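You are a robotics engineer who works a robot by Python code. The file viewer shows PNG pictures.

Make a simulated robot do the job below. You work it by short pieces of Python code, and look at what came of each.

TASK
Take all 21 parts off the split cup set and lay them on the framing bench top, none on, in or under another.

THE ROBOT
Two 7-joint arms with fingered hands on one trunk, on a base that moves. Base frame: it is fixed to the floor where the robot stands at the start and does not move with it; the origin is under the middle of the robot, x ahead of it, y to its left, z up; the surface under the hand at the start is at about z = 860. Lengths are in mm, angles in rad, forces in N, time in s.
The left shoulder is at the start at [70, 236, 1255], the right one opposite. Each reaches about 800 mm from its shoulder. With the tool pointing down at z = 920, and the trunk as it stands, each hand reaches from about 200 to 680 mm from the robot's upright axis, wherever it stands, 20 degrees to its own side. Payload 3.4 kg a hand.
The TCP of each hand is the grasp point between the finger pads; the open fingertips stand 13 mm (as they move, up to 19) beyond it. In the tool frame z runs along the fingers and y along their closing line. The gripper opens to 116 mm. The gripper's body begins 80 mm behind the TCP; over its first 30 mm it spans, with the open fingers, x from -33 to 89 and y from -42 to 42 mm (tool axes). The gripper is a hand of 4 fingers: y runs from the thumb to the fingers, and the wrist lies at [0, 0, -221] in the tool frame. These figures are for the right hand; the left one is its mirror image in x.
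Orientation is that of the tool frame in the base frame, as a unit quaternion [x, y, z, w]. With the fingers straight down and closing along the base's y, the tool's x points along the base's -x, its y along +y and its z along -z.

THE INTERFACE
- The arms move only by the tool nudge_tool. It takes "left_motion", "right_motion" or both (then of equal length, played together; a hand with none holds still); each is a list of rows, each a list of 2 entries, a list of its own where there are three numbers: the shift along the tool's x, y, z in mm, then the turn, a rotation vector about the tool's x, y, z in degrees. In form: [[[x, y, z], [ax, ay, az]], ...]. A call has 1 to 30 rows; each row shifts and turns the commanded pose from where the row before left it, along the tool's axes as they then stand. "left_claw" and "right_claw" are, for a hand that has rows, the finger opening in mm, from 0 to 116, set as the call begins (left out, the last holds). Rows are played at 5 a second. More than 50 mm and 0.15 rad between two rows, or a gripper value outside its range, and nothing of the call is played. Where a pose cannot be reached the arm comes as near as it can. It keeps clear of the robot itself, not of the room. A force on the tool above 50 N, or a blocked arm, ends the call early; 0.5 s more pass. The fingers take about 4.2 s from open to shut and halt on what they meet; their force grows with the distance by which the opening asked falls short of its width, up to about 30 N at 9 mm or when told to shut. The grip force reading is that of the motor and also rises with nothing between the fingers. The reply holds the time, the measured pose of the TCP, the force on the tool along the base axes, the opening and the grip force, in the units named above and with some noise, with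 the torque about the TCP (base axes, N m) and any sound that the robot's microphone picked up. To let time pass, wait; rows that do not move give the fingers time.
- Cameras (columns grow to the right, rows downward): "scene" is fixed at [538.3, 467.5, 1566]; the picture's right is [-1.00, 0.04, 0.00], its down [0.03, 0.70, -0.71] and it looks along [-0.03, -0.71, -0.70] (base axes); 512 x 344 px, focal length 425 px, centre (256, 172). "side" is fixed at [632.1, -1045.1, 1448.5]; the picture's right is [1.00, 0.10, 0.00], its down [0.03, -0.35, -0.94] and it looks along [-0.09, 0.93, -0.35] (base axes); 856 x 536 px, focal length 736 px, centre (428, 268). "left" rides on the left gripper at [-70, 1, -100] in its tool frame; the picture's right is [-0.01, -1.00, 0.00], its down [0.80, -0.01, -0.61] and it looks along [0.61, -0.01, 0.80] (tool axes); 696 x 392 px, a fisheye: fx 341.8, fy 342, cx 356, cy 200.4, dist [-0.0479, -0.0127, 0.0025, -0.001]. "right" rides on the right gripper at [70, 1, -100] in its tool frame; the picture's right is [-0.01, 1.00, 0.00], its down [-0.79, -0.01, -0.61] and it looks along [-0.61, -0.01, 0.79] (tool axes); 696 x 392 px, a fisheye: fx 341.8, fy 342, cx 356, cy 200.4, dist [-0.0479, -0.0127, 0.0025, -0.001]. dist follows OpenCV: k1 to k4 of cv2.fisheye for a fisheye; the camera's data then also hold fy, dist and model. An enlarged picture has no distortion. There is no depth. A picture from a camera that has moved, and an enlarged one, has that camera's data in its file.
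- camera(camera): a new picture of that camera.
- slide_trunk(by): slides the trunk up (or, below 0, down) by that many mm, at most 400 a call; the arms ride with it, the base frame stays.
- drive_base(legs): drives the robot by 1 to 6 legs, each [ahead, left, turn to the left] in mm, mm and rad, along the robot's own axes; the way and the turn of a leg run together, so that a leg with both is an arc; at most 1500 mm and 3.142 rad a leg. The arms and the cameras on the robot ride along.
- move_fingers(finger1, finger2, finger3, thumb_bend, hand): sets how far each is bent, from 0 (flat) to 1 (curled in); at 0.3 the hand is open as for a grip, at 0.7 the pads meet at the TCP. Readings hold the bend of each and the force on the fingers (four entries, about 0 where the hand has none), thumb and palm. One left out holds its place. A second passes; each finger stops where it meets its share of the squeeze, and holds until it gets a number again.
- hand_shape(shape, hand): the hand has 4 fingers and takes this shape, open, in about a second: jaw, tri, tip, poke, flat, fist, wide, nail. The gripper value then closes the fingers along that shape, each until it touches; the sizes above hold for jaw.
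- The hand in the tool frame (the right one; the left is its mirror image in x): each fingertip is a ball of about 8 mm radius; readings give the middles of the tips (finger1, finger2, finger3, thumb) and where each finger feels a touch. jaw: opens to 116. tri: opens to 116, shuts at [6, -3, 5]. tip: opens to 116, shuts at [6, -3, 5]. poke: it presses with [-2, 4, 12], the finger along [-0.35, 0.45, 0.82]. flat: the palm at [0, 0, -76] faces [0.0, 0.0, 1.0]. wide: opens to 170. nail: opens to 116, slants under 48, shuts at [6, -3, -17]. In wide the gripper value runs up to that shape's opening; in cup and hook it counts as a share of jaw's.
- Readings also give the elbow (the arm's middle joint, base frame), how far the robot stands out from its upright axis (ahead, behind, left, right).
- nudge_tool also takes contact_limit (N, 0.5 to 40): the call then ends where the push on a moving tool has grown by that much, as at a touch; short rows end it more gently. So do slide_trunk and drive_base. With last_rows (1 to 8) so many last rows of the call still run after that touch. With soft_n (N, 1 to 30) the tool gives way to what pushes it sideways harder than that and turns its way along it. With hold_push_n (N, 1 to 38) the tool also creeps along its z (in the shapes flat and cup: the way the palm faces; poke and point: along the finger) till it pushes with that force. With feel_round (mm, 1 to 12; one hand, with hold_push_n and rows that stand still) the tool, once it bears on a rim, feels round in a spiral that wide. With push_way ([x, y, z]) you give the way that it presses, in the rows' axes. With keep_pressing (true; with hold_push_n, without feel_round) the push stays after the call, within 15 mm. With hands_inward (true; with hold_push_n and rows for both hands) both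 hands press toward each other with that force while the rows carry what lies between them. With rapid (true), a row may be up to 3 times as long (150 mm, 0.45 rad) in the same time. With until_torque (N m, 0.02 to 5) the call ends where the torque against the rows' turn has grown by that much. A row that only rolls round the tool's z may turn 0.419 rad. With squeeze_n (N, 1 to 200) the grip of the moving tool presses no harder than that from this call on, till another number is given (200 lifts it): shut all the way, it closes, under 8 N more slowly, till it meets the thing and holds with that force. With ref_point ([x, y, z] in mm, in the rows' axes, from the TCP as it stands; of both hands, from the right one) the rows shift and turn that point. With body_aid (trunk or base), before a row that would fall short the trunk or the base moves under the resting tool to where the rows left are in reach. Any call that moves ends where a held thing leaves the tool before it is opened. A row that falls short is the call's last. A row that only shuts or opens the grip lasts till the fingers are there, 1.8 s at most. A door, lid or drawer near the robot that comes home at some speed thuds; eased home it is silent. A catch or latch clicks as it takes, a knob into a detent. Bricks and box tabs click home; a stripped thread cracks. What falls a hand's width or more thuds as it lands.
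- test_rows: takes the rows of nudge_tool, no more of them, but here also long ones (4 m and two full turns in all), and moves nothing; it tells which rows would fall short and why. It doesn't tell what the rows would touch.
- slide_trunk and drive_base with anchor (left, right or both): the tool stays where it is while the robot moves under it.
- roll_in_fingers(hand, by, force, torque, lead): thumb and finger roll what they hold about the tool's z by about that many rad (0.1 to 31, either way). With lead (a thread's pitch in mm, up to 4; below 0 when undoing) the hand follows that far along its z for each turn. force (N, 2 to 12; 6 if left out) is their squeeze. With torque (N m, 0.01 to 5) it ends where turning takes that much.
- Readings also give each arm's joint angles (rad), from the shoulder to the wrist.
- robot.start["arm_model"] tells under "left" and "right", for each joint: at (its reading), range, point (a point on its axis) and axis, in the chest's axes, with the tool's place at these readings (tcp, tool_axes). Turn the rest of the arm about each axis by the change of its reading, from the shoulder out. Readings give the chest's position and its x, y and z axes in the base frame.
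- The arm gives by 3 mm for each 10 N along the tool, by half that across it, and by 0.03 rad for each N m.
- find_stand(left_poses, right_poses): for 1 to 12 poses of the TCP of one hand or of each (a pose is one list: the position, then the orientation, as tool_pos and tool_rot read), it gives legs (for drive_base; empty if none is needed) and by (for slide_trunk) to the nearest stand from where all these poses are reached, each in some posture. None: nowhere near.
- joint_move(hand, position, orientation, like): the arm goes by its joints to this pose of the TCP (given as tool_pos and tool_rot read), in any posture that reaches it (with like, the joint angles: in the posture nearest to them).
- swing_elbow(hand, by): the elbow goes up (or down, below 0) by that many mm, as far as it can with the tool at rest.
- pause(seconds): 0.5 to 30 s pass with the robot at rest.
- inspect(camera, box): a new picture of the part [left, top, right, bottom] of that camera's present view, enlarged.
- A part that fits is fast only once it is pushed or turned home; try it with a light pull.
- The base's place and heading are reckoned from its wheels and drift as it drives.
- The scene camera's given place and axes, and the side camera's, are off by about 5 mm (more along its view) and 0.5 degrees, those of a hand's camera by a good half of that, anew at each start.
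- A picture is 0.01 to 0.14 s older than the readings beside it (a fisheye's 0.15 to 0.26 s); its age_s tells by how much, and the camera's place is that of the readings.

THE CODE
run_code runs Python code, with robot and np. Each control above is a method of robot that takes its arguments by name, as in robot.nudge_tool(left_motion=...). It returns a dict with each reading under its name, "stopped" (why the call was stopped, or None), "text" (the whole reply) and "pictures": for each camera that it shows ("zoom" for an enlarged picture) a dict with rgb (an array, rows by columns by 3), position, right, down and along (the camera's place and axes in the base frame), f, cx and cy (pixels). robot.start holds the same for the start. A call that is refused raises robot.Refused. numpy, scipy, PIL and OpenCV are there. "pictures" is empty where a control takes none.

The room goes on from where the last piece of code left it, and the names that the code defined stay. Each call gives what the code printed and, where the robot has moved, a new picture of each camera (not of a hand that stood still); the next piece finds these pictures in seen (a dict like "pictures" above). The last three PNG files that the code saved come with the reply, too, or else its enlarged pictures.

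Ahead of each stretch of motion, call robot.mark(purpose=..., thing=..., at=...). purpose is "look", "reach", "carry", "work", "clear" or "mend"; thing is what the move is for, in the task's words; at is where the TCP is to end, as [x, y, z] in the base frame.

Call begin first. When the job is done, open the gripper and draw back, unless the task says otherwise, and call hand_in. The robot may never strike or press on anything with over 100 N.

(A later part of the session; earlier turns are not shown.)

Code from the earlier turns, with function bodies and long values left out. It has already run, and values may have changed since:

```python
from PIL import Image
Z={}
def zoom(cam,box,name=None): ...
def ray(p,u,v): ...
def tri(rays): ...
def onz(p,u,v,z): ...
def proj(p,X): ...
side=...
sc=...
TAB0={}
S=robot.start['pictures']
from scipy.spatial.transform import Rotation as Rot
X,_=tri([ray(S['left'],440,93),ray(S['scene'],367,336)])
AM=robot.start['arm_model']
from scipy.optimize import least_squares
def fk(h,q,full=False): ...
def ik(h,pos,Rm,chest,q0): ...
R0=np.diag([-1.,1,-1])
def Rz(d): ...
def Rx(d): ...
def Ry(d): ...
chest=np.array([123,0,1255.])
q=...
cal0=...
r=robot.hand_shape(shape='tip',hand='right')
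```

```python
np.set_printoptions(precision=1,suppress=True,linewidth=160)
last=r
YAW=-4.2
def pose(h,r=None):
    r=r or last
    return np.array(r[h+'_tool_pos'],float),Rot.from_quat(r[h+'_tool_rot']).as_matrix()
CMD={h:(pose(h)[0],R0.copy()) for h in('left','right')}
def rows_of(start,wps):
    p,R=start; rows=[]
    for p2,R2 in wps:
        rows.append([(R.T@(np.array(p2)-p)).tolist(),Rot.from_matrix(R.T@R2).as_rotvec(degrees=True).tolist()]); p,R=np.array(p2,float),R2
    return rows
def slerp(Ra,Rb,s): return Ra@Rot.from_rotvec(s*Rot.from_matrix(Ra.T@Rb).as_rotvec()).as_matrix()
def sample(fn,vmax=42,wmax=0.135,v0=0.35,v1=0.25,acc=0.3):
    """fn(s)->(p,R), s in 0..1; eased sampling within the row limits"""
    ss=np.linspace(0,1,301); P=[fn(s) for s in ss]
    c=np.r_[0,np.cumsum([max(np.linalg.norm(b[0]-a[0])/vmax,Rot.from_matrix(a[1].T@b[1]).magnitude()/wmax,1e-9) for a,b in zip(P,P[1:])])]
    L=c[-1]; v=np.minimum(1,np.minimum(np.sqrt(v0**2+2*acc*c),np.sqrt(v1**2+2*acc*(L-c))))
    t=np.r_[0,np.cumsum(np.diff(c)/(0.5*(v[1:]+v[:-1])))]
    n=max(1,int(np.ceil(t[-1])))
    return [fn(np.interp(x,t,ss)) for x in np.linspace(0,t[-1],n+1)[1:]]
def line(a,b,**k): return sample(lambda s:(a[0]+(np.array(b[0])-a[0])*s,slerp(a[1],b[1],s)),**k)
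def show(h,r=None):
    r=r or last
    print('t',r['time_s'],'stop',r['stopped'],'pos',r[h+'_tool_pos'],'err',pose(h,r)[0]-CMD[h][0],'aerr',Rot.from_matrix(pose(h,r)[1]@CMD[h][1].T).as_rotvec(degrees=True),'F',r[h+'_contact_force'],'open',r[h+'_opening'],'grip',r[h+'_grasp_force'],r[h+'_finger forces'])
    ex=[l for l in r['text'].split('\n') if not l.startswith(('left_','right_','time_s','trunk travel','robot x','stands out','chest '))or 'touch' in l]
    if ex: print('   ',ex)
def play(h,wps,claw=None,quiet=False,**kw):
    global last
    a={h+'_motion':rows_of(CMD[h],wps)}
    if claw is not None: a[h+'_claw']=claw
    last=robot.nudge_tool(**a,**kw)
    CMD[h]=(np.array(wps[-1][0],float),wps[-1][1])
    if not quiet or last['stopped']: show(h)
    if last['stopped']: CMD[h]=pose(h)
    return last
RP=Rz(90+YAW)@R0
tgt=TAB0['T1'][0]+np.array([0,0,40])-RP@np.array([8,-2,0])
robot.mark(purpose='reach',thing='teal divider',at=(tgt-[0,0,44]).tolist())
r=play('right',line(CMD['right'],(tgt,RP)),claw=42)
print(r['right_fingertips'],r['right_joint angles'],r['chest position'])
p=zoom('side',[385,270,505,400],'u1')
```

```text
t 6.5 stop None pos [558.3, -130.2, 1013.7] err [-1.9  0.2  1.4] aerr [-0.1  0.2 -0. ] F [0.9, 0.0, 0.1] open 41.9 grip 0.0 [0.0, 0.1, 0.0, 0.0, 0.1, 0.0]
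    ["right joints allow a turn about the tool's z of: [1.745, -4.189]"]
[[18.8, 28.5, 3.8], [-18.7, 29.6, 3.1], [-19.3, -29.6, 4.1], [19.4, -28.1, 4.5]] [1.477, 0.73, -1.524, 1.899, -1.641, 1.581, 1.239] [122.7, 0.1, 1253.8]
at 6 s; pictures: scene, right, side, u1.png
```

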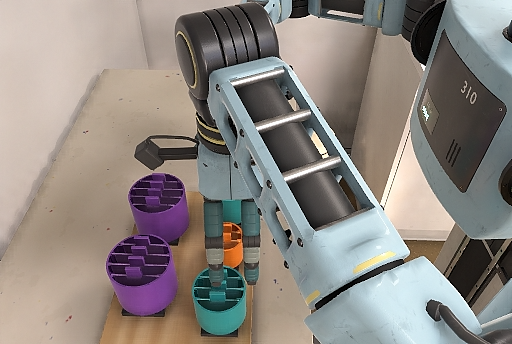

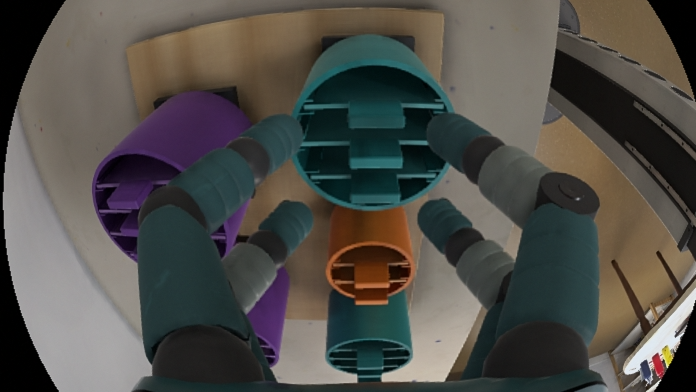

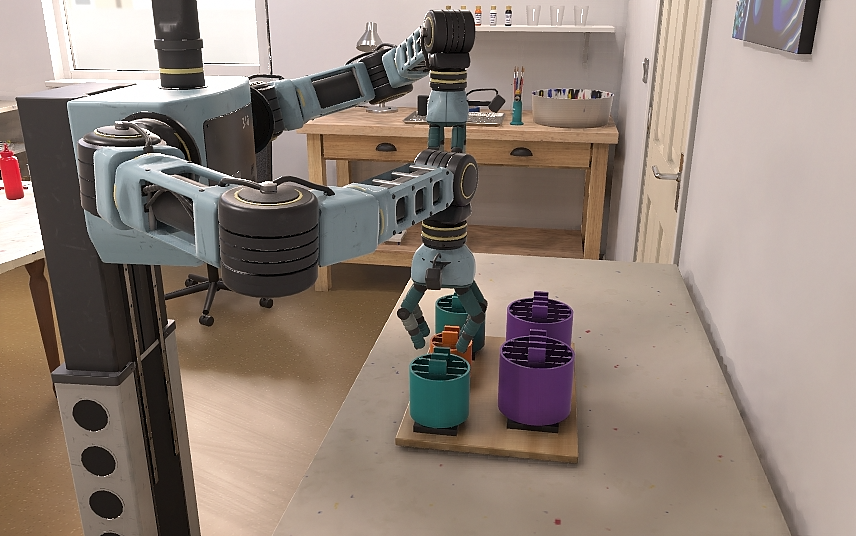

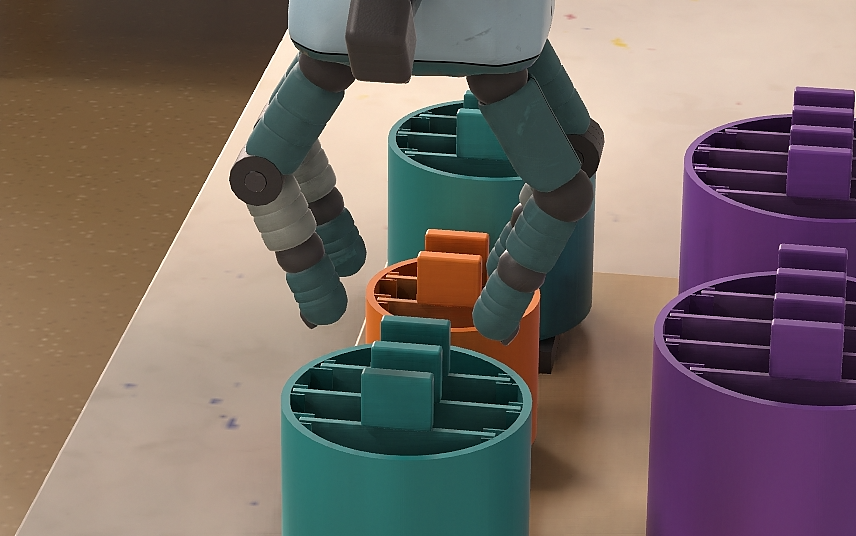

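```python
hov=last
p=zoom('right',[250,60,490,320],'h1'); print({k:(v if k!='rgb' else v.shape) for k,v in p.items()})
from PIL import ImageDraw
def tips(h,r=None):
    r=r or last; P,R=pose(h,r); return P+np.array(r[h+'_fingertips'])@R.T
def overlay(p,pts,name,balls=None,scale=1):
    im=Image.fromarray(p['rgb']); im=im.resize((im.width*scale,im.height*scale),Image.LANCZOS); d=ImageDraw.Draw(im)
    if pts is not None and len(pts):
        for u,v in proj(p,np.array(pts))*scale: d.line([u-5,v,u+5,v],fill='yellow'); d.line([u,v-5,u,v+5],fill='yellow')
    if balls is not None:
        for b in balls:
            o=np.array(p['position']); w=(b-o)/np.linalg.norm(b-o); e1=np.cross(w,[0,0.3,1]);e1/=np.linalg.norm(e1);e2=np.cross(w,e1)
            c=[b+8*(np.cos(t)*e1+np.sin(t)*e2) for t in np.linspace(0,6.283,40)]
            d.line([tuple(x) for x in proj(p,np.array(c))*scale],fill='red')
    im.save(name+'.png')
alltabs=[x for k in TAB0 for x in TAB0[k]]
overlay(p,alltabs,'h1',tips('right'))
p=zoom('side',[390,310,500,390],'h2'); overlay(p,alltabs,'h2',tips('right'))
overlay(cal0['sceneL'],None,'h3',tips('left',robot.start),2)
```

```text
{'position': array([ 554.4, -200.4, 1113.3]), 'right': array([-1. ,  0.1,  0. ]), 'down': array([0.1, 0.8, 0.6]), 'along': array([ 0. ,  0.6, -0.8]), 'f': 805.5, 'cx': 306.3, 'cy': 379.5, 'age_s': 0.227, 'rgb': (696, 696, 3)}
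at 6 s; pictures: h1.png, h2.png, h3.png
```

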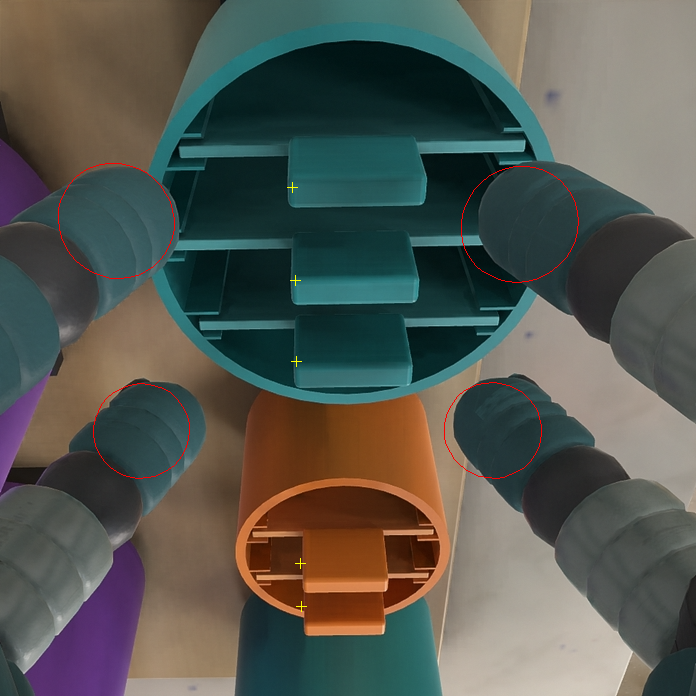

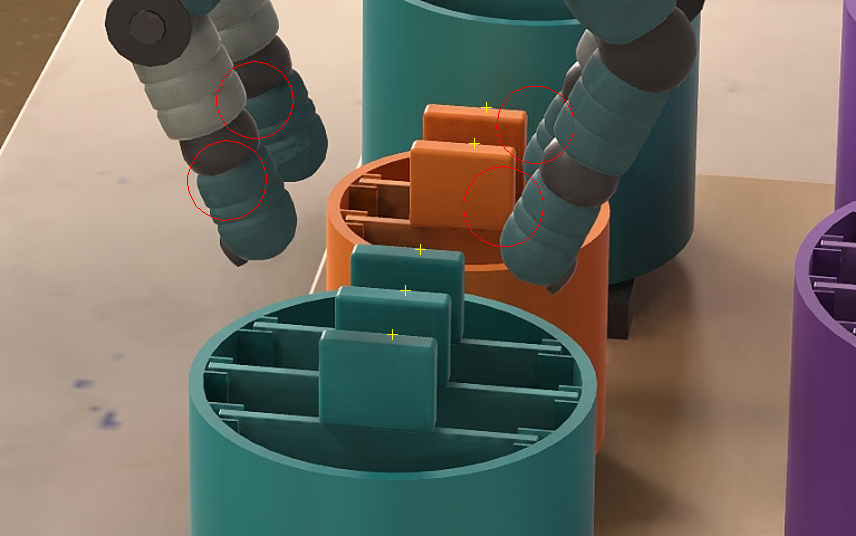

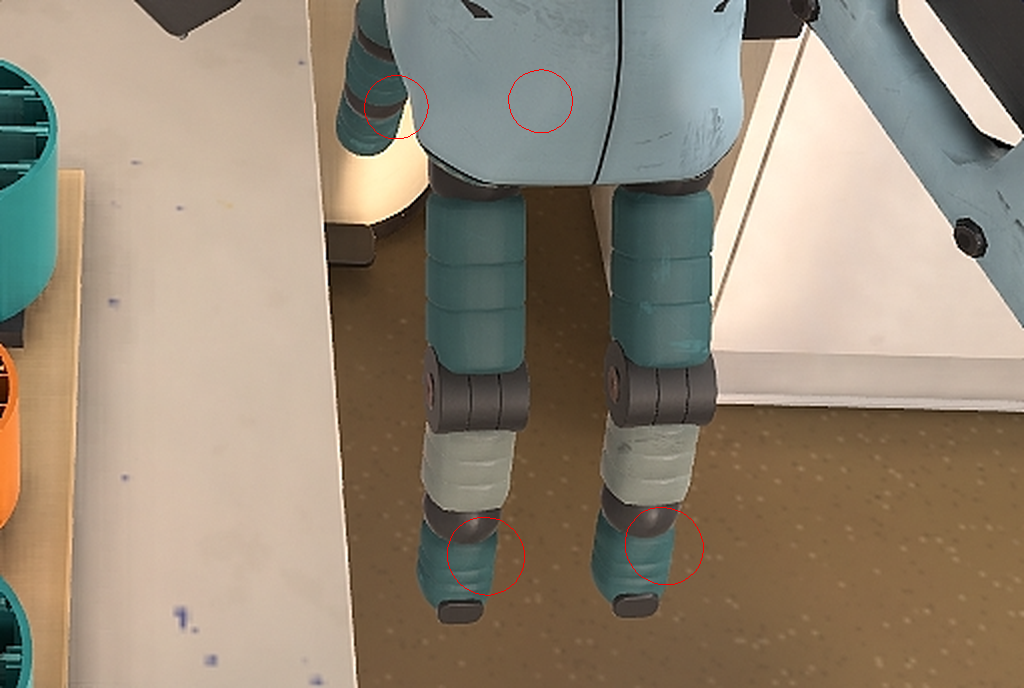

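```python
p=zoom('left',[340,0,630,120],'l1'); print({k:(v if k!='rgb' else v.shape) for k,v in p.items()})
p=zoom('right',[310,230,430,385],'h4')
p=zoom('side',[400,140,490,200],'h5'); overlay(p,None,'h5',tips('left'))
print(last['left_tool_pos'])
```

```text
{'position': array([ 613.5,  155.9, 1274.7]), 'right': array([ 0., -1., -0.]), 'down': array([-0.8, -0. ,  0.6]), 'along': array([-0.6, -0. , -0.8]), 'f': 458.9, 'cx': 24.9, 'cy': 648.3, 'age_s': 0.161, 'rgb': (696, 696, 3)}
[543.2, 154.7, 1176.8]
at 6 s; pictures: l1.png, h4.png, h5.png
```

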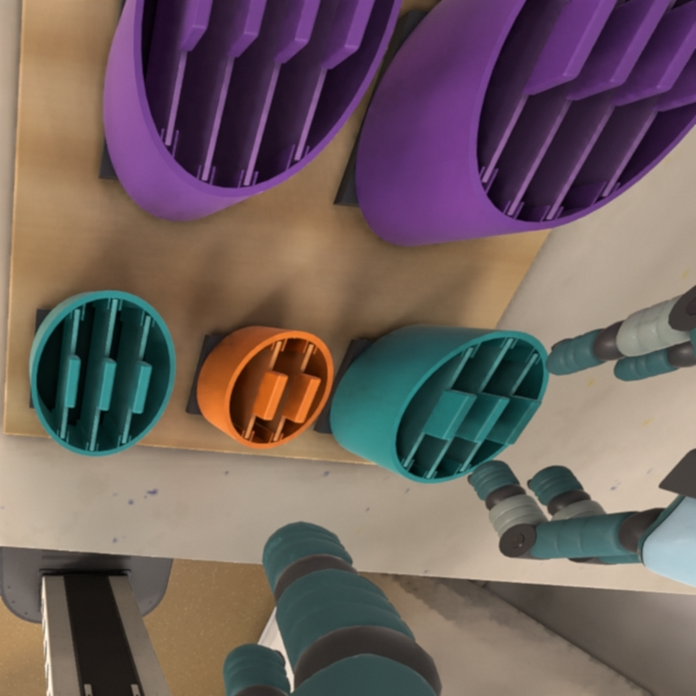

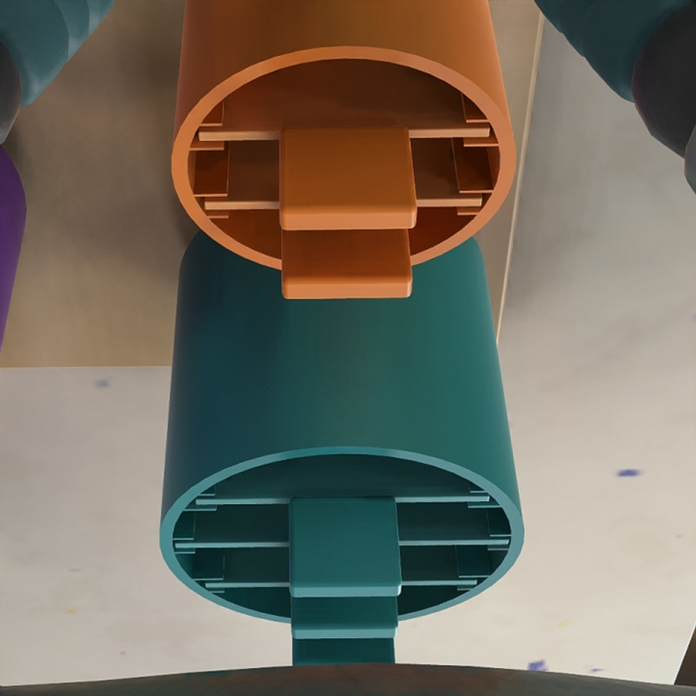

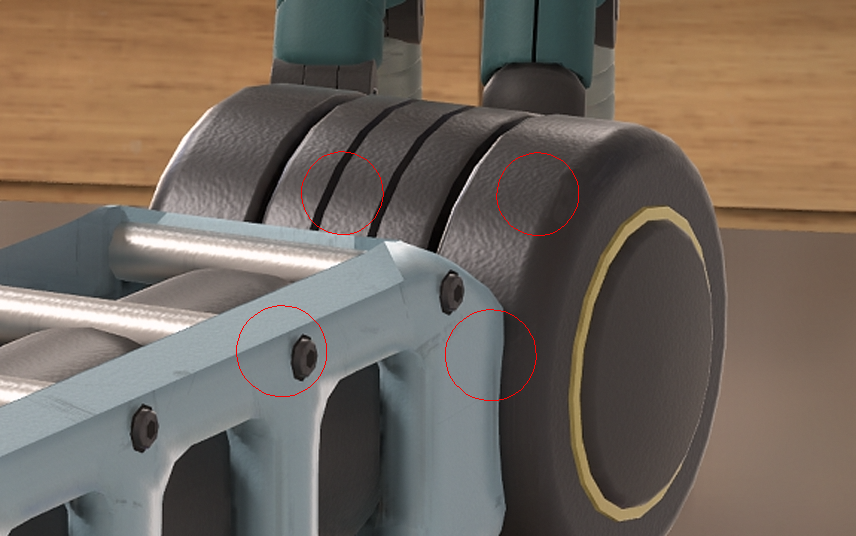

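```python
Z['sceneL']=cal0['sceneL']; Z['S_side']=S['side']; Z['S_right']=S['right']; Z['S_scene']=S['scene']
obs=[]  # (pic, cam, key or xyz, u, v, sigma_mm)
for k in side:
    for i,(a,b) in enumerate(zip(side[k],sc[k][1])):
        obs.append(('s3','side',(k,i),*a,.5)); obs.append((sc[k][0],'scene',(k,i),b[0]/2,b[1]/2,.5))
for key,uv in {('T1',0):(358,189),('T1',1):(356,290),('T1',2):(354,376),('O',0):(346,585),('O',1):(344,630)}.items(): obs.append(('h1','right',key,*uv,.5))
for key,uv in {('O',0):(348,219),('O',1):(347,291),('T2',0):(345,591),('T2',1):(345,633)}.items(): obs.append(('h4','right',key,*uv,.7))
for key,uv in {('T2',2):(74,380),('T2',1):(109,384),('T2',0):(144,388),('O',1):(276,397),('O',0):(309,400),('T1',2):(459,417)}.items(): obs.append(('l1','left',key,*uv,.8))
tr=tips('right',hov); tl0=tips('left',robot.start); tr0=tips('right',robot.start); tl=tips('left',hov)
for i,uv in {0:(535,218),1:(503,423),2:(156,425),3:(120,220)}.items(): obs.append(('h1','right',tr[i],*uv,1.))
for i,uv in {0:(257,219),1:(288,141),3:(541,245)}.items(): obs.append(('h2','side',tr[i],*uv,1.))
for i,uv in {0:(456,572),1:(631,566),3:(368,123)}.items(): obs.append(('sceneL','scene',tl0[i],uv[0]/2,uv[1]/2,1.5))
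for i,uv in {3:(351,472),2:(476,477),0:(418,342),1:(529,346)}.items(): obs.append(('u3','side',tr0[i],*uv,1.5))
for i,uv in {1:(490,478),0:(549,483)}.items(): obs.append(('l1','left',tr[i],*uv,1.5))
obs.append(('l1','left',tl[3],302,553,1.5))
obs+= [('c1','scene',('b',0),334/2,47/2,.7),('S_side','side',('b',0),557.5,522,1.5),('S_right','right',('b',0),325,173,1.5),('c2','scene',('b',1),245/2,29/2,.7),('s2','side',('b',1),642,51,.7),
 ('c2','scene',('b',2),381/2,33/2,.7),('s2','side',('b',2),607,78,.7),('c3','scene',('b',3),742/2,23/2,.7),('h1','right',('b',3),552,96,.7),('s1','side',('b',3),110,424,.7),
 ('s1','side',('bc',0),114,505,1.),('c1','scene',('bc',0),995/2,295/2,1.)]
cams=['side','scene','right','left']
def corr(p,c):
    q=dict(p); A=np.array([p['right'],p['down'],p['along']],float).T
    q['position']=np.array(p['position'])+A@c[:3]; B=A@Rot.from_rotvec(np.radians(c[3:6])).as_matrix()
    q['right'],q['down'],q['along']=B.T; return q
def bundle():
    keys=sorted({o[2] for o in obs if isinstance(o[2],tuple)})
    X0=[tri([ray(Z[o[0]],o[3],o[4]) for o in obs if isinstance(o[2],tuple) and o[2]==k])[0] for k in keys]
    def f(x):
        C={c:x[6*i:6*i+6] for i,c in enumerate(cams)}; X=x[24:].reshape(-1,3); res=[]; cache={}
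        for pic,cam,key,u,v,sg in obs:
            if pic not in cache: cache[pic]=corr(Z[pic],C[cam])
            q=cache[pic]; P=X[keys.index(key)] if isinstance(key,tuple) else key
            o,d=ray(q,u,v); res+=list(np.cross(P-o,d)/sg)
        for c in cams:
            k=1 if c in('side','scene') else .55
            res+=list(C[c]/(k*np.array([4,4,7,.4,.4,.4])))
        return np.array(res)
    s=least_squares(f,np.r_[np.zeros(24),np.ravel(X0)])
    return {c:s.x[6*i:6*i+6] for i,c in enumerate(cams)},dict(zip(keys,s.x[24:].reshape(-1,3))),s
CAL,PT,s=bundle()
for c in cams: print(c,np.round(CAL[c],2).tolist())
for k in PT: print(k,PT[k])
e=np.linalg.norm(s.fun[:3*len(obs)].reshape(-1,3),axis=1)
print([(o[0],o[2] if isinstance(o[2],tuple) else 'tip',round(x*o[5],1)) for o,x in zip(obs,e) if x*o[5]>.8])
```

```text
side [-1.35, -0.2, 18.65, 0.33, -0.18, 0.68]
scene [6.43, 1.18, 3.98, 0.65, 0.38, 0.37]
right [-1.17, 1.19, 3.5, 0.26, -0.47, 0.41]
left [0.83, 2.8, 2.48, -0.2, 0.22, 0.16]
('O', 0) [561.5 -17.  967. ]
('O', 1) [563.1   3.3 966.8]
('P1', 0) [ 686.3 -122.8  995.9]
('P1', 1) [ 687.9 -102.9  995.8]
('P1', 2) [689.5 -82.8 995.7]
('P1', 3) [691.1 -63.1 995.8]
('P2', 0) [697.9  25.5 995.3]
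('P2', 1) [699.4  45.1 995.3]
('P2', 2) [701.   64.9 995.4]
('P2', 3) [702.5  84.6 995.1]
('T1', 0) [ 552.1 -140.1  982. ]
('T1', 1) [ 553.5 -120.3  982. ]
('T1', 2) [ 555.1 -100.2  981.5]
('T2', 0) [569.4  86.7 981.3]
('T2', 1) [570.9 106.5 981.2]
('T2', 2) [572.6 126.1 980.9]
('b', 0) [ 710.4 -309.   865. ]
('b', 1) [766.5 -13.5 972.1]
('b', 2) [746.2 -20.4 962.2]
('b', 3) [ 488.  -111.6  863.6]
('bc', 0) [ 497.4 -173.6  877.4]
[('h1', 'tip', np.float64(0.9)), ('h1', 'tip', np.float64(1.5)), ('h1', 'tip', np.float64(1.0)), ('h1', 'tip', np.float64(1.2)), ('h2', 'tip', np.float64(1.6)), ('h2', 'tip', np.float64(1.0)), ('sceneL', 'tip', np.float64(2.0)), ('sceneL', 'tip', np.float64(2.4)), ('u3', 'tip', np.float64(0.9)), ('u3', 'tip', np.float64(1.2)), ('l1', 'tip', np.float64(1.5)), ('l1', 'tip', np.float64(2.2)), ('S_side', ('b', 0), np.float64(4.3)), ('S_right', ('b', 0), np.float64(2.3)), ('c2', ('b', 2), np.float64(9.3)), ('s2', ('b', 2), np.float64(9.3)), ('c3', ('b', 3), np.float64(1.1)), ('h1', ('b', 3), np.float64(0.8)), ('s1', ('b', 3), np.float64(1.4))]
at 6 s; pictures: none, as the robot has not moved
```

```python
obs=[o for o in obs if not(o[0]=='s2')]
obs+=[('s2','side',('b',1),765,487,.7),('s2','side',('b',2),642,476,.7)]
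CAL,PT,s=bundle()
for c in cams: print(c,np.round(CAL[c],2).tolist())
for k in PT: print(k,PT[k])
e=np.linalg.norm(s.fun[:3*len(obs)].reshape(-1,3),axis=1)
print([(o[0],o[2] if isinstance(o[2],tuple) else 'tip',round(float(x*o[5]),1)) for o,x in zip(obs,e) if x*o[5]>.8])
```

```text
side [-0.14, -1.54, 8.22, 0.28, -0.31, 0.07]
scene [1.56, 2.31, 2.94, 0.69, 0.67, -0.43]
right [-1.73, 1.4, 2.69, 0.32, -0.33, 0.25]
left [-0.43, 3.42, 1.79, -0.27, 0.22, -0.01]
('O', 0) [561.3 -16.  966.3]
('O', 1) [562.8   4.5 966.2]
('P1', 0) [ 687.4 -119.4  995.2]
('P1', 1) [688.9 -99.3 995.2]
('P1', 2) [690.3 -79.2 995.2]
('P1', 3) [691.8 -59.4 995.4]
('P2', 0) [698.1  29.3 995.4]
('P2', 1) [699.4  49.  995.4]
('P2', 2) [700.8  68.8 995.6]
('P2', 3) [702.2  88.5 995.4]
('T1', 0) [ 552.6 -139.8  981. ]
('T1', 1) [ 553.8 -119.8  981. ]
('T1', 2) [555.4 -99.5 980.7]
('T2', 0) [568.8  88.2 981. ]
('T2', 1) [570.2 108.1 981. ]
('T2', 2) [571.8 127.8 980.8]
('b', 0) [ 711.7 -308.2  861.7]
('b', 1) [807.4 -97.8 860.7]
('b', 2) [768.5 -95.  860.7]
('b', 3) [ 487.7 -112.2  861.9]
('bc', 0) [ 497.6 -174.8  875.4]
[('h1', 'tip', 0.8), ('h1', 'tip', 1.5), ('h1', 'tip', 1.6), ('h2', 'tip', 1.5), ('h2', 'tip', 1.5), ('sceneL', 'tip', 1.4), ('sceneL', 'tip', 1.1), ('u3', 'tip', 1.0), ('u3', 'tip', 1.9), ('u3', 'tip', 1.6), ('u3', 'tip', 2.1), ('l1', 'tip', 1.7), ('l1', 'tip', 1.9), ('S_side', ('b', 0), 1.4), ('S_right', ('b', 0), 2.4)]
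at 6 s; pictures: none, as the robot has not moved
```

```python
U=Rz(YAW)@np.array([1.,0,0]); V=Rz(YAW)@np.array([0,1.,0]); W=np.array([0,0,1.])
NT={'T1':3,'T2':3,'O':2,'P1':4,'P2':4}
CUP={k:np.mean([PT[(k,i)] for i in range(NT[k])],0) for k in NT}
def tab(k,i): return CUP[k]+V*20*(i-(NT[k]-1)/2)-W*0.5
PIN={'right':np.array([19.1,0.2,4.3]),'left':np.array([-18.8,0.3,4.3])}
def tcp(h,pin,R): return (np.array(pin)-R@PIN[h],R)
def bez(P,s):
    P=[np.array(x,float) for x in P]
    while len(P)>1: P=[a+(b-a)*s for a,b in zip(P,P[1:])]
    return P[0]
def sync(h): CMD[h]=(pose(h)[0],CMD[h][1])
sync('right')
g=tcp('right',tab('T1',2)-8.5*W,RP); a=CMD['right'][0]
robot.mark(purpose='reach',thing='teal divider',at=g[0].tolist())
r=play('right',sample(lambda s:(bez([a,g[0]+35*W,g[0]],s),RP),vmax=16))
print(r['right_fingertips'])
p=zoom('right',[270,40,460,230],'h1b'); overlay(corr(p,CAL['right']),[tab('T1',i) for i in range(3)],'h1b',tips('right'))
p=zoom('side',[395,320,485,390],'h2b')
```

```text
t 8.3 stop None pos [557.4, -80.3, 975.6] err [ 0.4  0.4 -0.6] aerr [-0.2  0.2 -0. ] F [0.1, 0.2, -0.8] open 41.9 grip 0.1 [0.0, 0.0, 0.0, 0.1, 0.0, 0.0]
    ["right joints allow a turn about the tool's z of: [1.92, -4.189]"]
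[[18.8, 28.5, 3.8], [-18.7, 29.6, 3.1], [-19.3, -29.6, 4.1], [19.4, -28.1, 4.5]]
at 8 s; pictures: scene, right, side, h1b.png, h2b.png
```

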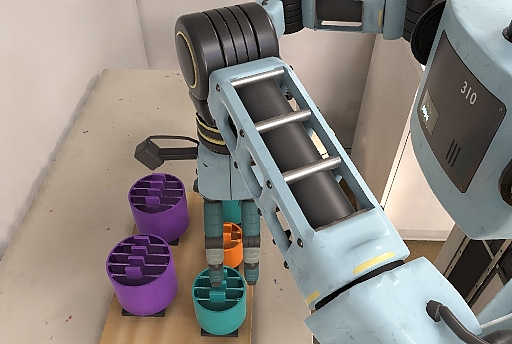

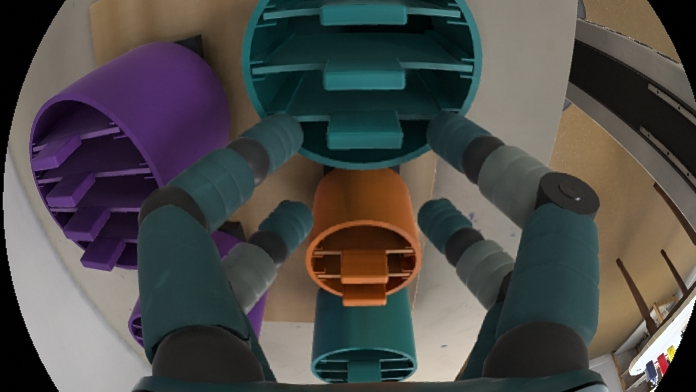

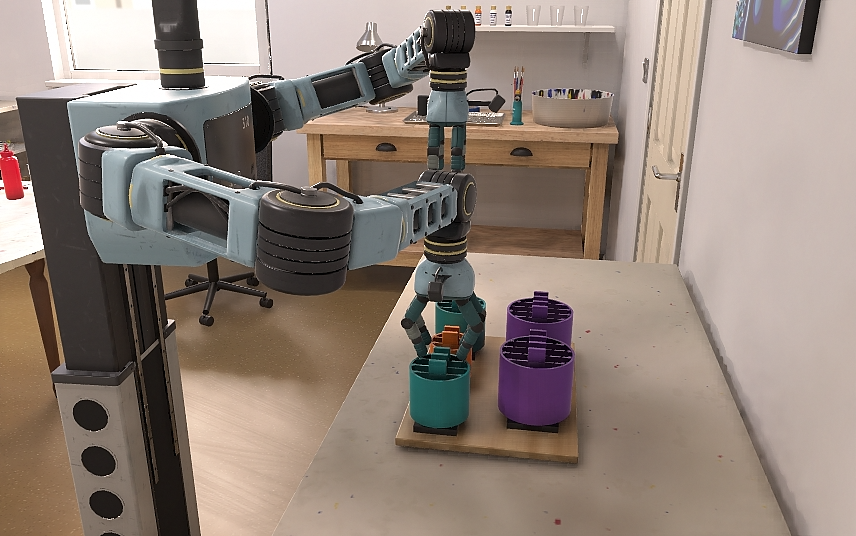

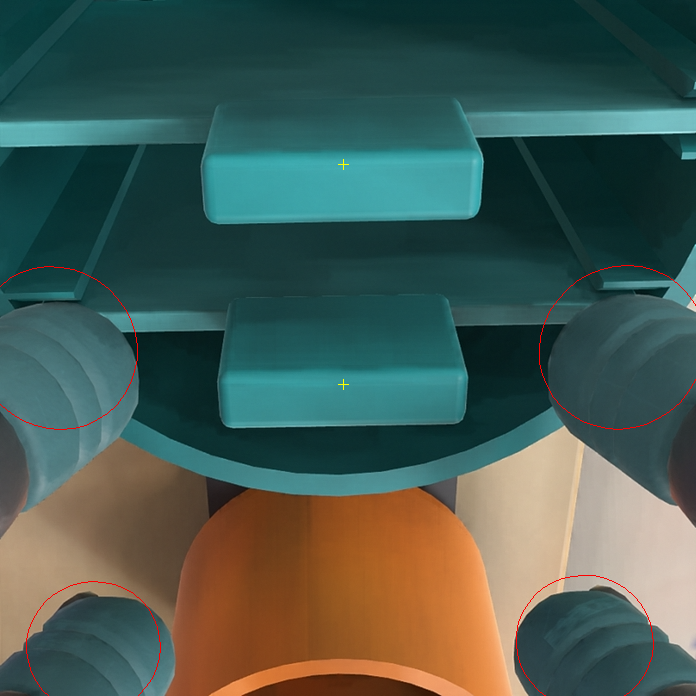

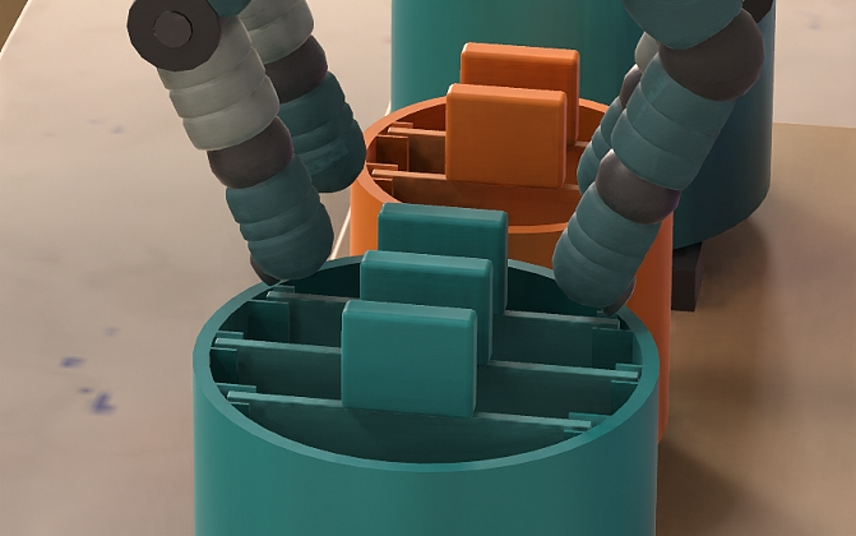

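```python
g=(CMD['right'][0]-1.0*V,RP)
r=play('right',[g]*3,claw=0,squeeze_n=12)
print(r['right_fingertips'])
robot.mark(purpose='work',thing='teal divider',at=(g[0]+90*W).tolist())
r=play('right',[(g[0]+z*W,RP) for z in (2,5,9,14)],contact_limit=12)
print(r['right_fingertips'])
p=zoom('right',[270,40,460,230],'h1b')
p=zoom('side',[385,310,505,445],'h2b')
```

```text
t 10.8 stop None pos [558.5, -81.3, 975.4] err [ 1.6  0.4 -0.8] aerr [-0.1  0.2 -0. ] F [-1.2, 0.3, -0.5] open 11.5 grip 11.9 [11.4, 0.0, 0.0, 0.1, 11.5, 0.1]
    ['right_touch: [[18.9, 12.9, 3.1], -, -, [18.9, -10.8, 4.3]]', "right joints allow a turn about the tool's z of: [1.92, -4.189]"]
[[18.7, 18.3, 4.8], [-19.6, 5.2, 2.9], [-18.7, -4.6, 3.2], [18.6, -16.4, 4.3]]
t 12.2 stop None pos [557.2, -81.3, 989.2] err [ 0.3  0.4 -1. ] aerr [-0.1  0.2 -0. ] F [0.3, 0.3, -0.6] open 11.5 grip 12.2 [11.5, 0.1, 0.0, 0.0, 11.4, 0.0]
    ['right_touch: [[18.3, 13.9, 4.5], -, -, [18.6, -12.1, 3.7]]', "right joints allow a turn about the tool's z of: [1.745, -4.189]"]
[[18.7, 18.3, 4.8], [-19.6, 5.2, 2.9], [-18.7, -4.6, 3.2], [18.6, -16.4, 4.3]]
at 12 s; pictures: scene, right, side, h1b.png, h2b.png
```

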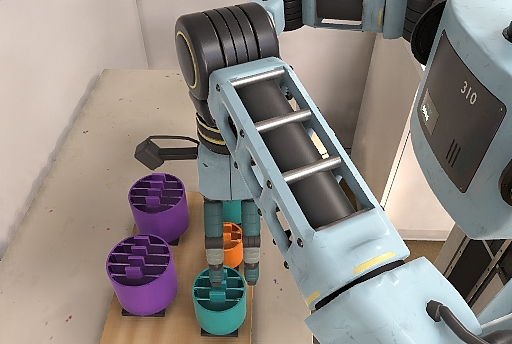

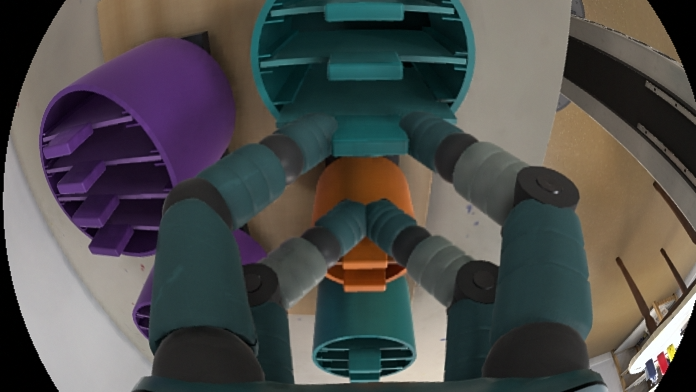

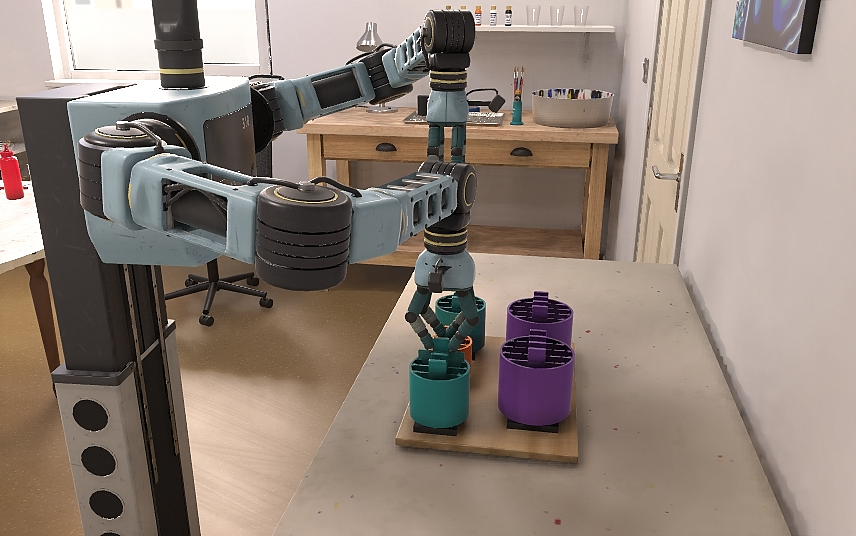

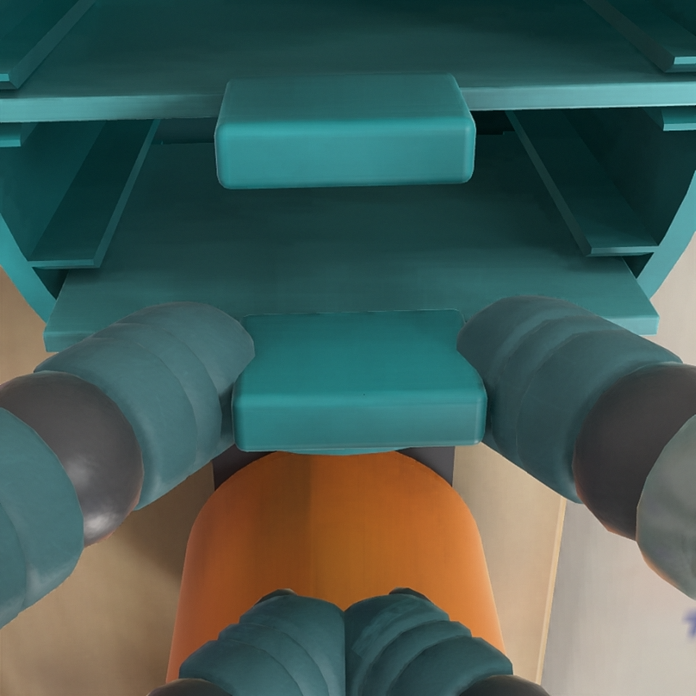

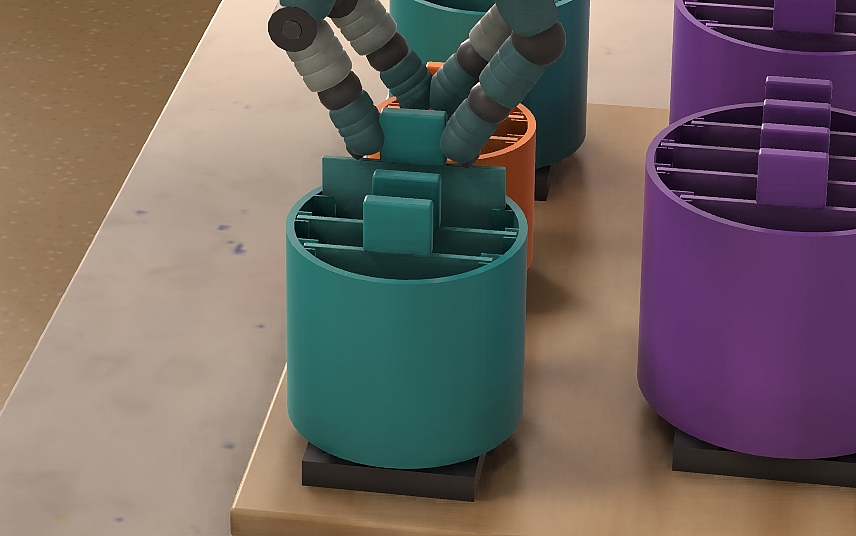

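```python
ZB=860.5
def uv(u,v,z=ZB): return U*u+V*v+W*z
def touv(X): return np.array([X@U,X@V,X[2]])
cs=corr(S['scene'],CAL['scene']); cd=corr(S['side'],CAL['side'])
print([touv(onz(cs,*q,860)) for q in ((105,69),(294,72),(312,343),(0,290))])
print([touv(onz(cd,*q,860)) for q in ((425,251),(678,265),(790,535),(274,535))])
print('board',[touv(onz(cd,*q,875)) for q in ((396,438),(578,456),(575,341))],touv(onz(corr(Z['l1'],CAL['left']),5,432,875)))
print({k:touv(CUP[k]) for k in CUP})
TH=45
def RL(h,th=TH,dy=0): return Rz(YAW+dy)@Ry(-th)@(R0 if h=='right' else Rz(180)@R0)
chest=np.array(last['chest position'])
np.set_printoptions(precision=2)
for h,vs in (('right',(-215,-335,-455)),('left',(290,410,530))):
    q0=np.array(last['right_joint angles']) if h=='right' else np.array([1.57,.69,-1.53,1.8,-1.56,1.62,1.04])
    for u in (585,710,835):
        for v in vs:
            q=q0
            a=(tab('T1' if h=='right' else 'T2',1)+95*W,RP); b=tcp(h,uv(u+30,v,ZB+70),RL(h))
            for w in line(a,b)[::3]+[b]: q,e=ik(h,w[0],w[1],chest,q)
            q2,e2=ik(h,*tcp(h,uv(u,v,ZB+10),RL(h)),chest,q)
            print(h,u,v,q2,round(e,1),round(e2,1),(fk(h,q2,True)[2][3]+chest).round())
np.set_printoptions(precision=1)
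```

```text
[array([ 998. , -668.5,  860. ]), array([ 403.3, -680. ,  860. ]), array([405.7, 188.2, 860. ]), array([971. , 108.1, 860. ])]
[array([400.8, 698.5, 860. ]), array([998.6, 695.9, 860. ]), array([ 997.4, -232.2,  860. ]), array([ 407.1, -333.3,  860. ])]
board [array([ 509.5, -135.6,  875. ]), array([ 756.5, -136.6,  875. ]), array([756.7, 215.7, 875. ])] [508.1 208.2 875. ]
{'T1': array([561.2, -78.8, 980.9]), 'T2': array([560.8, 149.5, 981. ]), 'O': array([561. ,  35.4, 966.3]), 'P1': array([694.3, -38.6, 995.3]), 'P2': array([693.9, 110. , 995.4])}
right 585 -215 [ 0.79  1.23 -1.4   2.18 -2.81  1.01  2.95] 2.5 25.4 [ 276. -484. 1175.]
right 585 -335 [-0.58  1.05  0.06  2.12 -2.81  0.73  2.39] 0.0 0.0 [ 139. -473. 1125.]
right 585 -455 [ 1.59  1.73 -2.29  1.86 -2.75  0.25  2.71] 0.0 0.0 [ 168. -509. 1235.]
right 710 -215 [ 0.95  0.97 -1.46  1.75 -2.81  0.87  2.89] 0.0 0.0 [ 335. -446. 1153.]
right 710 -335 [ 0.94  1.22 -1.47  1.67 -2.65  0.57  2.72] 0.0 0.0 [ 289. -482. 1185.]
right 710 -455 [ 1.01  1.32 -1.57  1.41 -2.11  0.27  2.16] 0.0 0.0 [ 270. -494. 1204.]
right 835 -215 [ 1.08  0.61 -1.43  1.06 -2.5   0.65  2.51] 0.0 0.0 [ 403. -369. 1145.]
right 835 -335 [ 1.08  0.78 -1.42  0.95 -2.14  0.47  2.11] 0.0 0.0 [ 380. -408. 1156.]
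right 835 -455 [ 1.12  0.53 -1.12  0.08 -1.24  0.55  0.76] 3.2 2.0 [ 419. -351. 1158.]
left 585 290 [ 0.06  0.94 -0.54  2.07 -2.81  0.93  2.36] 0.0 11.6 [ 224.  449. 1082.]
left 585 410 [ 0.75  1.41 -1.38  1.93 -2.81  0.49  2.77] 0.0 0.0 [ 242.  502. 1205.]
left 585 530 [ 1.07  1.49 -1.72  1.61 -2.03  0.16  2.01] 0.0 0.0 [ 232.  507. 1226.]
left 710 290 [ 0.97  0.86 -1.42  1.58 -2.69  0.75  2.66] 0.0 0.0 [ 356.  425. 1144.]
left 710 410 [ 0.99  1.04 -1.43  1.43 -2.37  0.48  2.33] 0.0 0.0 [ 328.  457. 1167.]
left 710 530 [ 1.02  1.06 -1.45  1.07 -1.5   0.35  1.39] 0.0 0.0 [ 327.  461. 1174.]
left 835 290 [ 1.15  0.38 -1.47  0.72 -2.21  0.51  2.14] 0.0 0.0 [ 431.  312. 1148.]
left 835 410 [ 1.15  0.31 -1.19  0.2  -1.57  0.47  1.14] 8.8 1.2 [ 439.  294. 1154.]
left 835 530 [ 1.14  0.48 -1.3   0.2  -1.21  0.45  0.85] 45.2 39.3 [ 425.  338. 1155.]
at 12 s; pictures: none, as the robot has not moved
```

```python
TH=42
np.set_printoptions(precision=2)
for dy in (30,45):
  print('dy',dy)
  for h,vs in (('right',(-250,-380,-510)),('left',(320,450,580))):
    sg=1 if h=='right' else -1
    q0=np.array(last['right_joint angles']) if h=='right' else np.array([1.57,.69,-1.53,1.8,-1.56,1.62,1.04])
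    for u in (470,570,680,790):
        for v in vs:
            q=q0
            a=(tab('T1' if h=='right' else 'T2',1)+95*W,RP); b=tcp(h,uv(u,v,ZB+10),RL(h,TH,sg*dy))
            for s_ in (.33,.66,1): q,e=ik(h,a[0]+(b[0]-a[0])*s_,slerp(a[1],b[1],s_),chest,q)
            print(h,u,v,q,round(e,1),(fk(h,q,True)[2][3]+chest).round())
np.set_printoptions(precision=1)
```

```text
dy 30
right 470 -250 [ 1.64  1.85 -2.52  2.38 -2.81  0.38  2.29] 4.5 [ 132. -503. 1226.]
right 470 -380 [ 1.65  2.12 -2.34  2.1  -1.38  0.36  0.73] 0.0 [  67. -480. 1224.]
right 470 -510 [ 1.96  2.18 -2.34  1.64 -1.06  0.79  0.25] 0.0 [  66. -471. 1182.]
right 570 -250 [ 0.96  1.49 -1.67  2.12 -2.65  0.37  2.39] 0.0 [ 228. -506. 1223.]
right 570 -380 [ 1.31  1.68 -2.01  1.86 -1.12  0.23  0.78] 0.0 [ 182. -510. 1243.]
right 570 -510 [ 1.39  1.65 -2.09  1.4  -0.37  0.56 -0.01] 0.0 [ 190. -510. 1239.]
right 680 -250 [ 1.    1.21 -1.52  1.72 -2.06  0.4   1.84] 0.0 [ 294. -481. 1189.]
right 680 -380 [ 0.95  1.34 -1.48  1.46 -1.1   0.4   0.81] 0.0 [ 264. -495. 1204.]
right 680 -510 [ 0.85  1.25 -1.31  0.91 -0.64  0.75  0.2 ] 0.0 [ 278. -487. 1186.]
right 790 -250 [ 1.05  0.85 -1.39  1.14 -1.58  0.52  1.27] 0.0 [ 366. -422. 1158.]
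right 790 -380 [ 0.97  0.87 -1.18  0.77 -1.16  0.71  0.61] 0.0 [ 358. -428. 1153.]
right 790 -510 [ 1.08  0.76 -1.22  0.2  -0.87  0.88  0.15] 30.3 [ 385. -405. 1161.]
left 470 320 [ 1.2   1.64 -2.01  2.24 -2.61  0.25  2.18] 0.0 [ 192.  511. 1239.]
left 470 450 [ 1.6   1.81 -2.27  1.9  -1.    0.38  0.45] 0.0 [ 145.  507. 1234.]
left 470 580 [ 1.42  1.67 -2.13  1.38 -0.36  0.69 -0.14] 0.0 [ 185.  511. 1239.]
left 570 320 [ 1.    1.36 -1.61  1.95 -2.11  0.34  1.8 ] 0.0 [ 260.  498. 1207.]
left 570 450 [ 1.01  1.46 -1.61  1.63 -0.92  0.39  0.55] 0.0 [ 237.  506. 1222.]
left 570 580 [ 0.9   1.35 -1.46  1.05 -0.52  0.77  0.05] 0.0 [ 260.  497. 1202.]
left 680 320 [ 1.05  1.04 -1.5   1.5  -1.68  0.45  1.38] 0.0 [ 332.  457. 1174.]
left 680 450 [ 0.94  1.08 -1.3   1.15 -1.09  0.62  0.62] 0.0 [ 317.  465. 1169.]
left 680 580 [ 1.07  0.77 -1.22  0.2  -0.84  1.04  0.02] 9.9 [ 383.  407. 1159.]
left 790 320 [ 1.07  0.57 -1.27  0.76 -1.41  0.66  0.86] 0.0 [ 409.  360. 1144.]
left 790 450 [ 1.15  0.48 -1.23  0.2  -1.03  0.83  0.28] 17.5 [ 426.  340. 1159.]
left 790 580 [ 1.12  0.63 -1.06  0.2  -1.13  0.8   0.18] 67.7 [ 408.  377. 1163.]
dy 45
right 470 -250 [ 1.22  1.76 -2.09  2.29 -2.23  0.18  1.63] 0.0 [ 159. -509. 1249.]
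right 470 -380 [ 1.76  2.08 -2.36  1.97 -1.11  0.61  0.29] 0.0 [  79. -484. 1212.]
right 470 -510 [ 1.79  1.96 -2.34  1.47 -0.7   0.89 -0.14] 0.0 [ 111. -496. 1216.]
right 570 -250 [ 1.06  1.49 -1.74  2.01 -1.73  0.27  1.31] 0.0 [ 230. -506. 1226.]
right 570 -380 [ 1.23  1.62 -1.9   1.71 -0.66  0.46  0.16] 0.0 [ 198. -510. 1241.]
right 570 -510 [ 1.1   1.53 -1.82  1.18 -0.3   0.85 -0.24] 0.0 [ 220. -508. 1231.]
right 680 -250 [ 0.98  1.19 -1.47  1.58 -1.38  0.46  0.98] 0.0 [ 298. -479. 1185.]
right 680 -380 [ 0.89  1.27 -1.35  1.27 -0.84  0.67  0.32] 0.0 [ 277. -488. 1190.]
right 680 -510 [ 0.93  1.   -1.2   0.41 -0.74  1.17 -0.12] 0.0 [ 332. -451. 1161.]
right 790 -250 [ 1.    0.76 -1.22  0.92 -1.27  0.73  0.65] 0.0 [ 376. -405. 1145.]
right 790 -380 [ 1.11  0.61 -1.19  0.2  -0.96  1.04  0.06] 5.0 [ 408. -371. 1158.]
right 790 -510 [ 1.08  0.77 -1.17  0.2  -0.92  1.   -0.05] 52.1 [ 384. -408. 1164.]
left 470 320 [ 1.11  1.62 -1.86  2.13 -1.42  0.26  0.84] 0.0 [ 198.  511. 1240.]
left 470 450 [ 1.38  1.7  -2.07  1.76 -0.66  0.58  0.  ] 0.0 [ 175.  511. 1242.]
left 470 580 [ 1.12  1.54 -1.85  1.16 -0.32  0.96 -0.35] 0.0 [ 219.  509. 1231.]
left 570 320 [ 1.01  1.34 -1.59  1.82 -1.33  0.41  0.85] 0.0 [ 266.  496. 1205.]
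left 570 450 [ 0.96  1.39 -1.51  1.45 -0.73  0.66  0.16] 0.0 [ 253.  501. 1211.]
left 570 580 [ 0.89  1.17 -1.33  0.71 -0.62  1.13 -0.18] 0.0 [ 297.  478. 1176.]
left 680 320 [ 0.97  0.98 -1.35  1.34 -1.27  0.64  0.72] 0.0 [ 338.  448. 1160.]
left 680 450 [ 0.95  0.95 -1.21  0.87 -0.97  0.92  0.22] 0.0 [ 342.  444. 1157.]
left 680 580 [ 1.08  0.77 -1.2   0.2  -0.89  1.15 -0.16] 32.6 [ 384.  408. 1162.]
left 790 320 [ 1.16  0.32 -1.14  0.2  -1.18  0.94  0.21] 3.5 [ 440.  297. 1158.]
left 790 450 [ 1.14  0.5  -1.1   0.2  -1.13  0.96  0.07] 38.9 [ 425.  344. 1162.]
left 790 580 [ 1.13  0.64 -1.06  0.2  -1.13  0.91 -0.02] 88.5 [ 407.  380. 1167.]
at 12 s; pictures: none, as the robot has not moved
```

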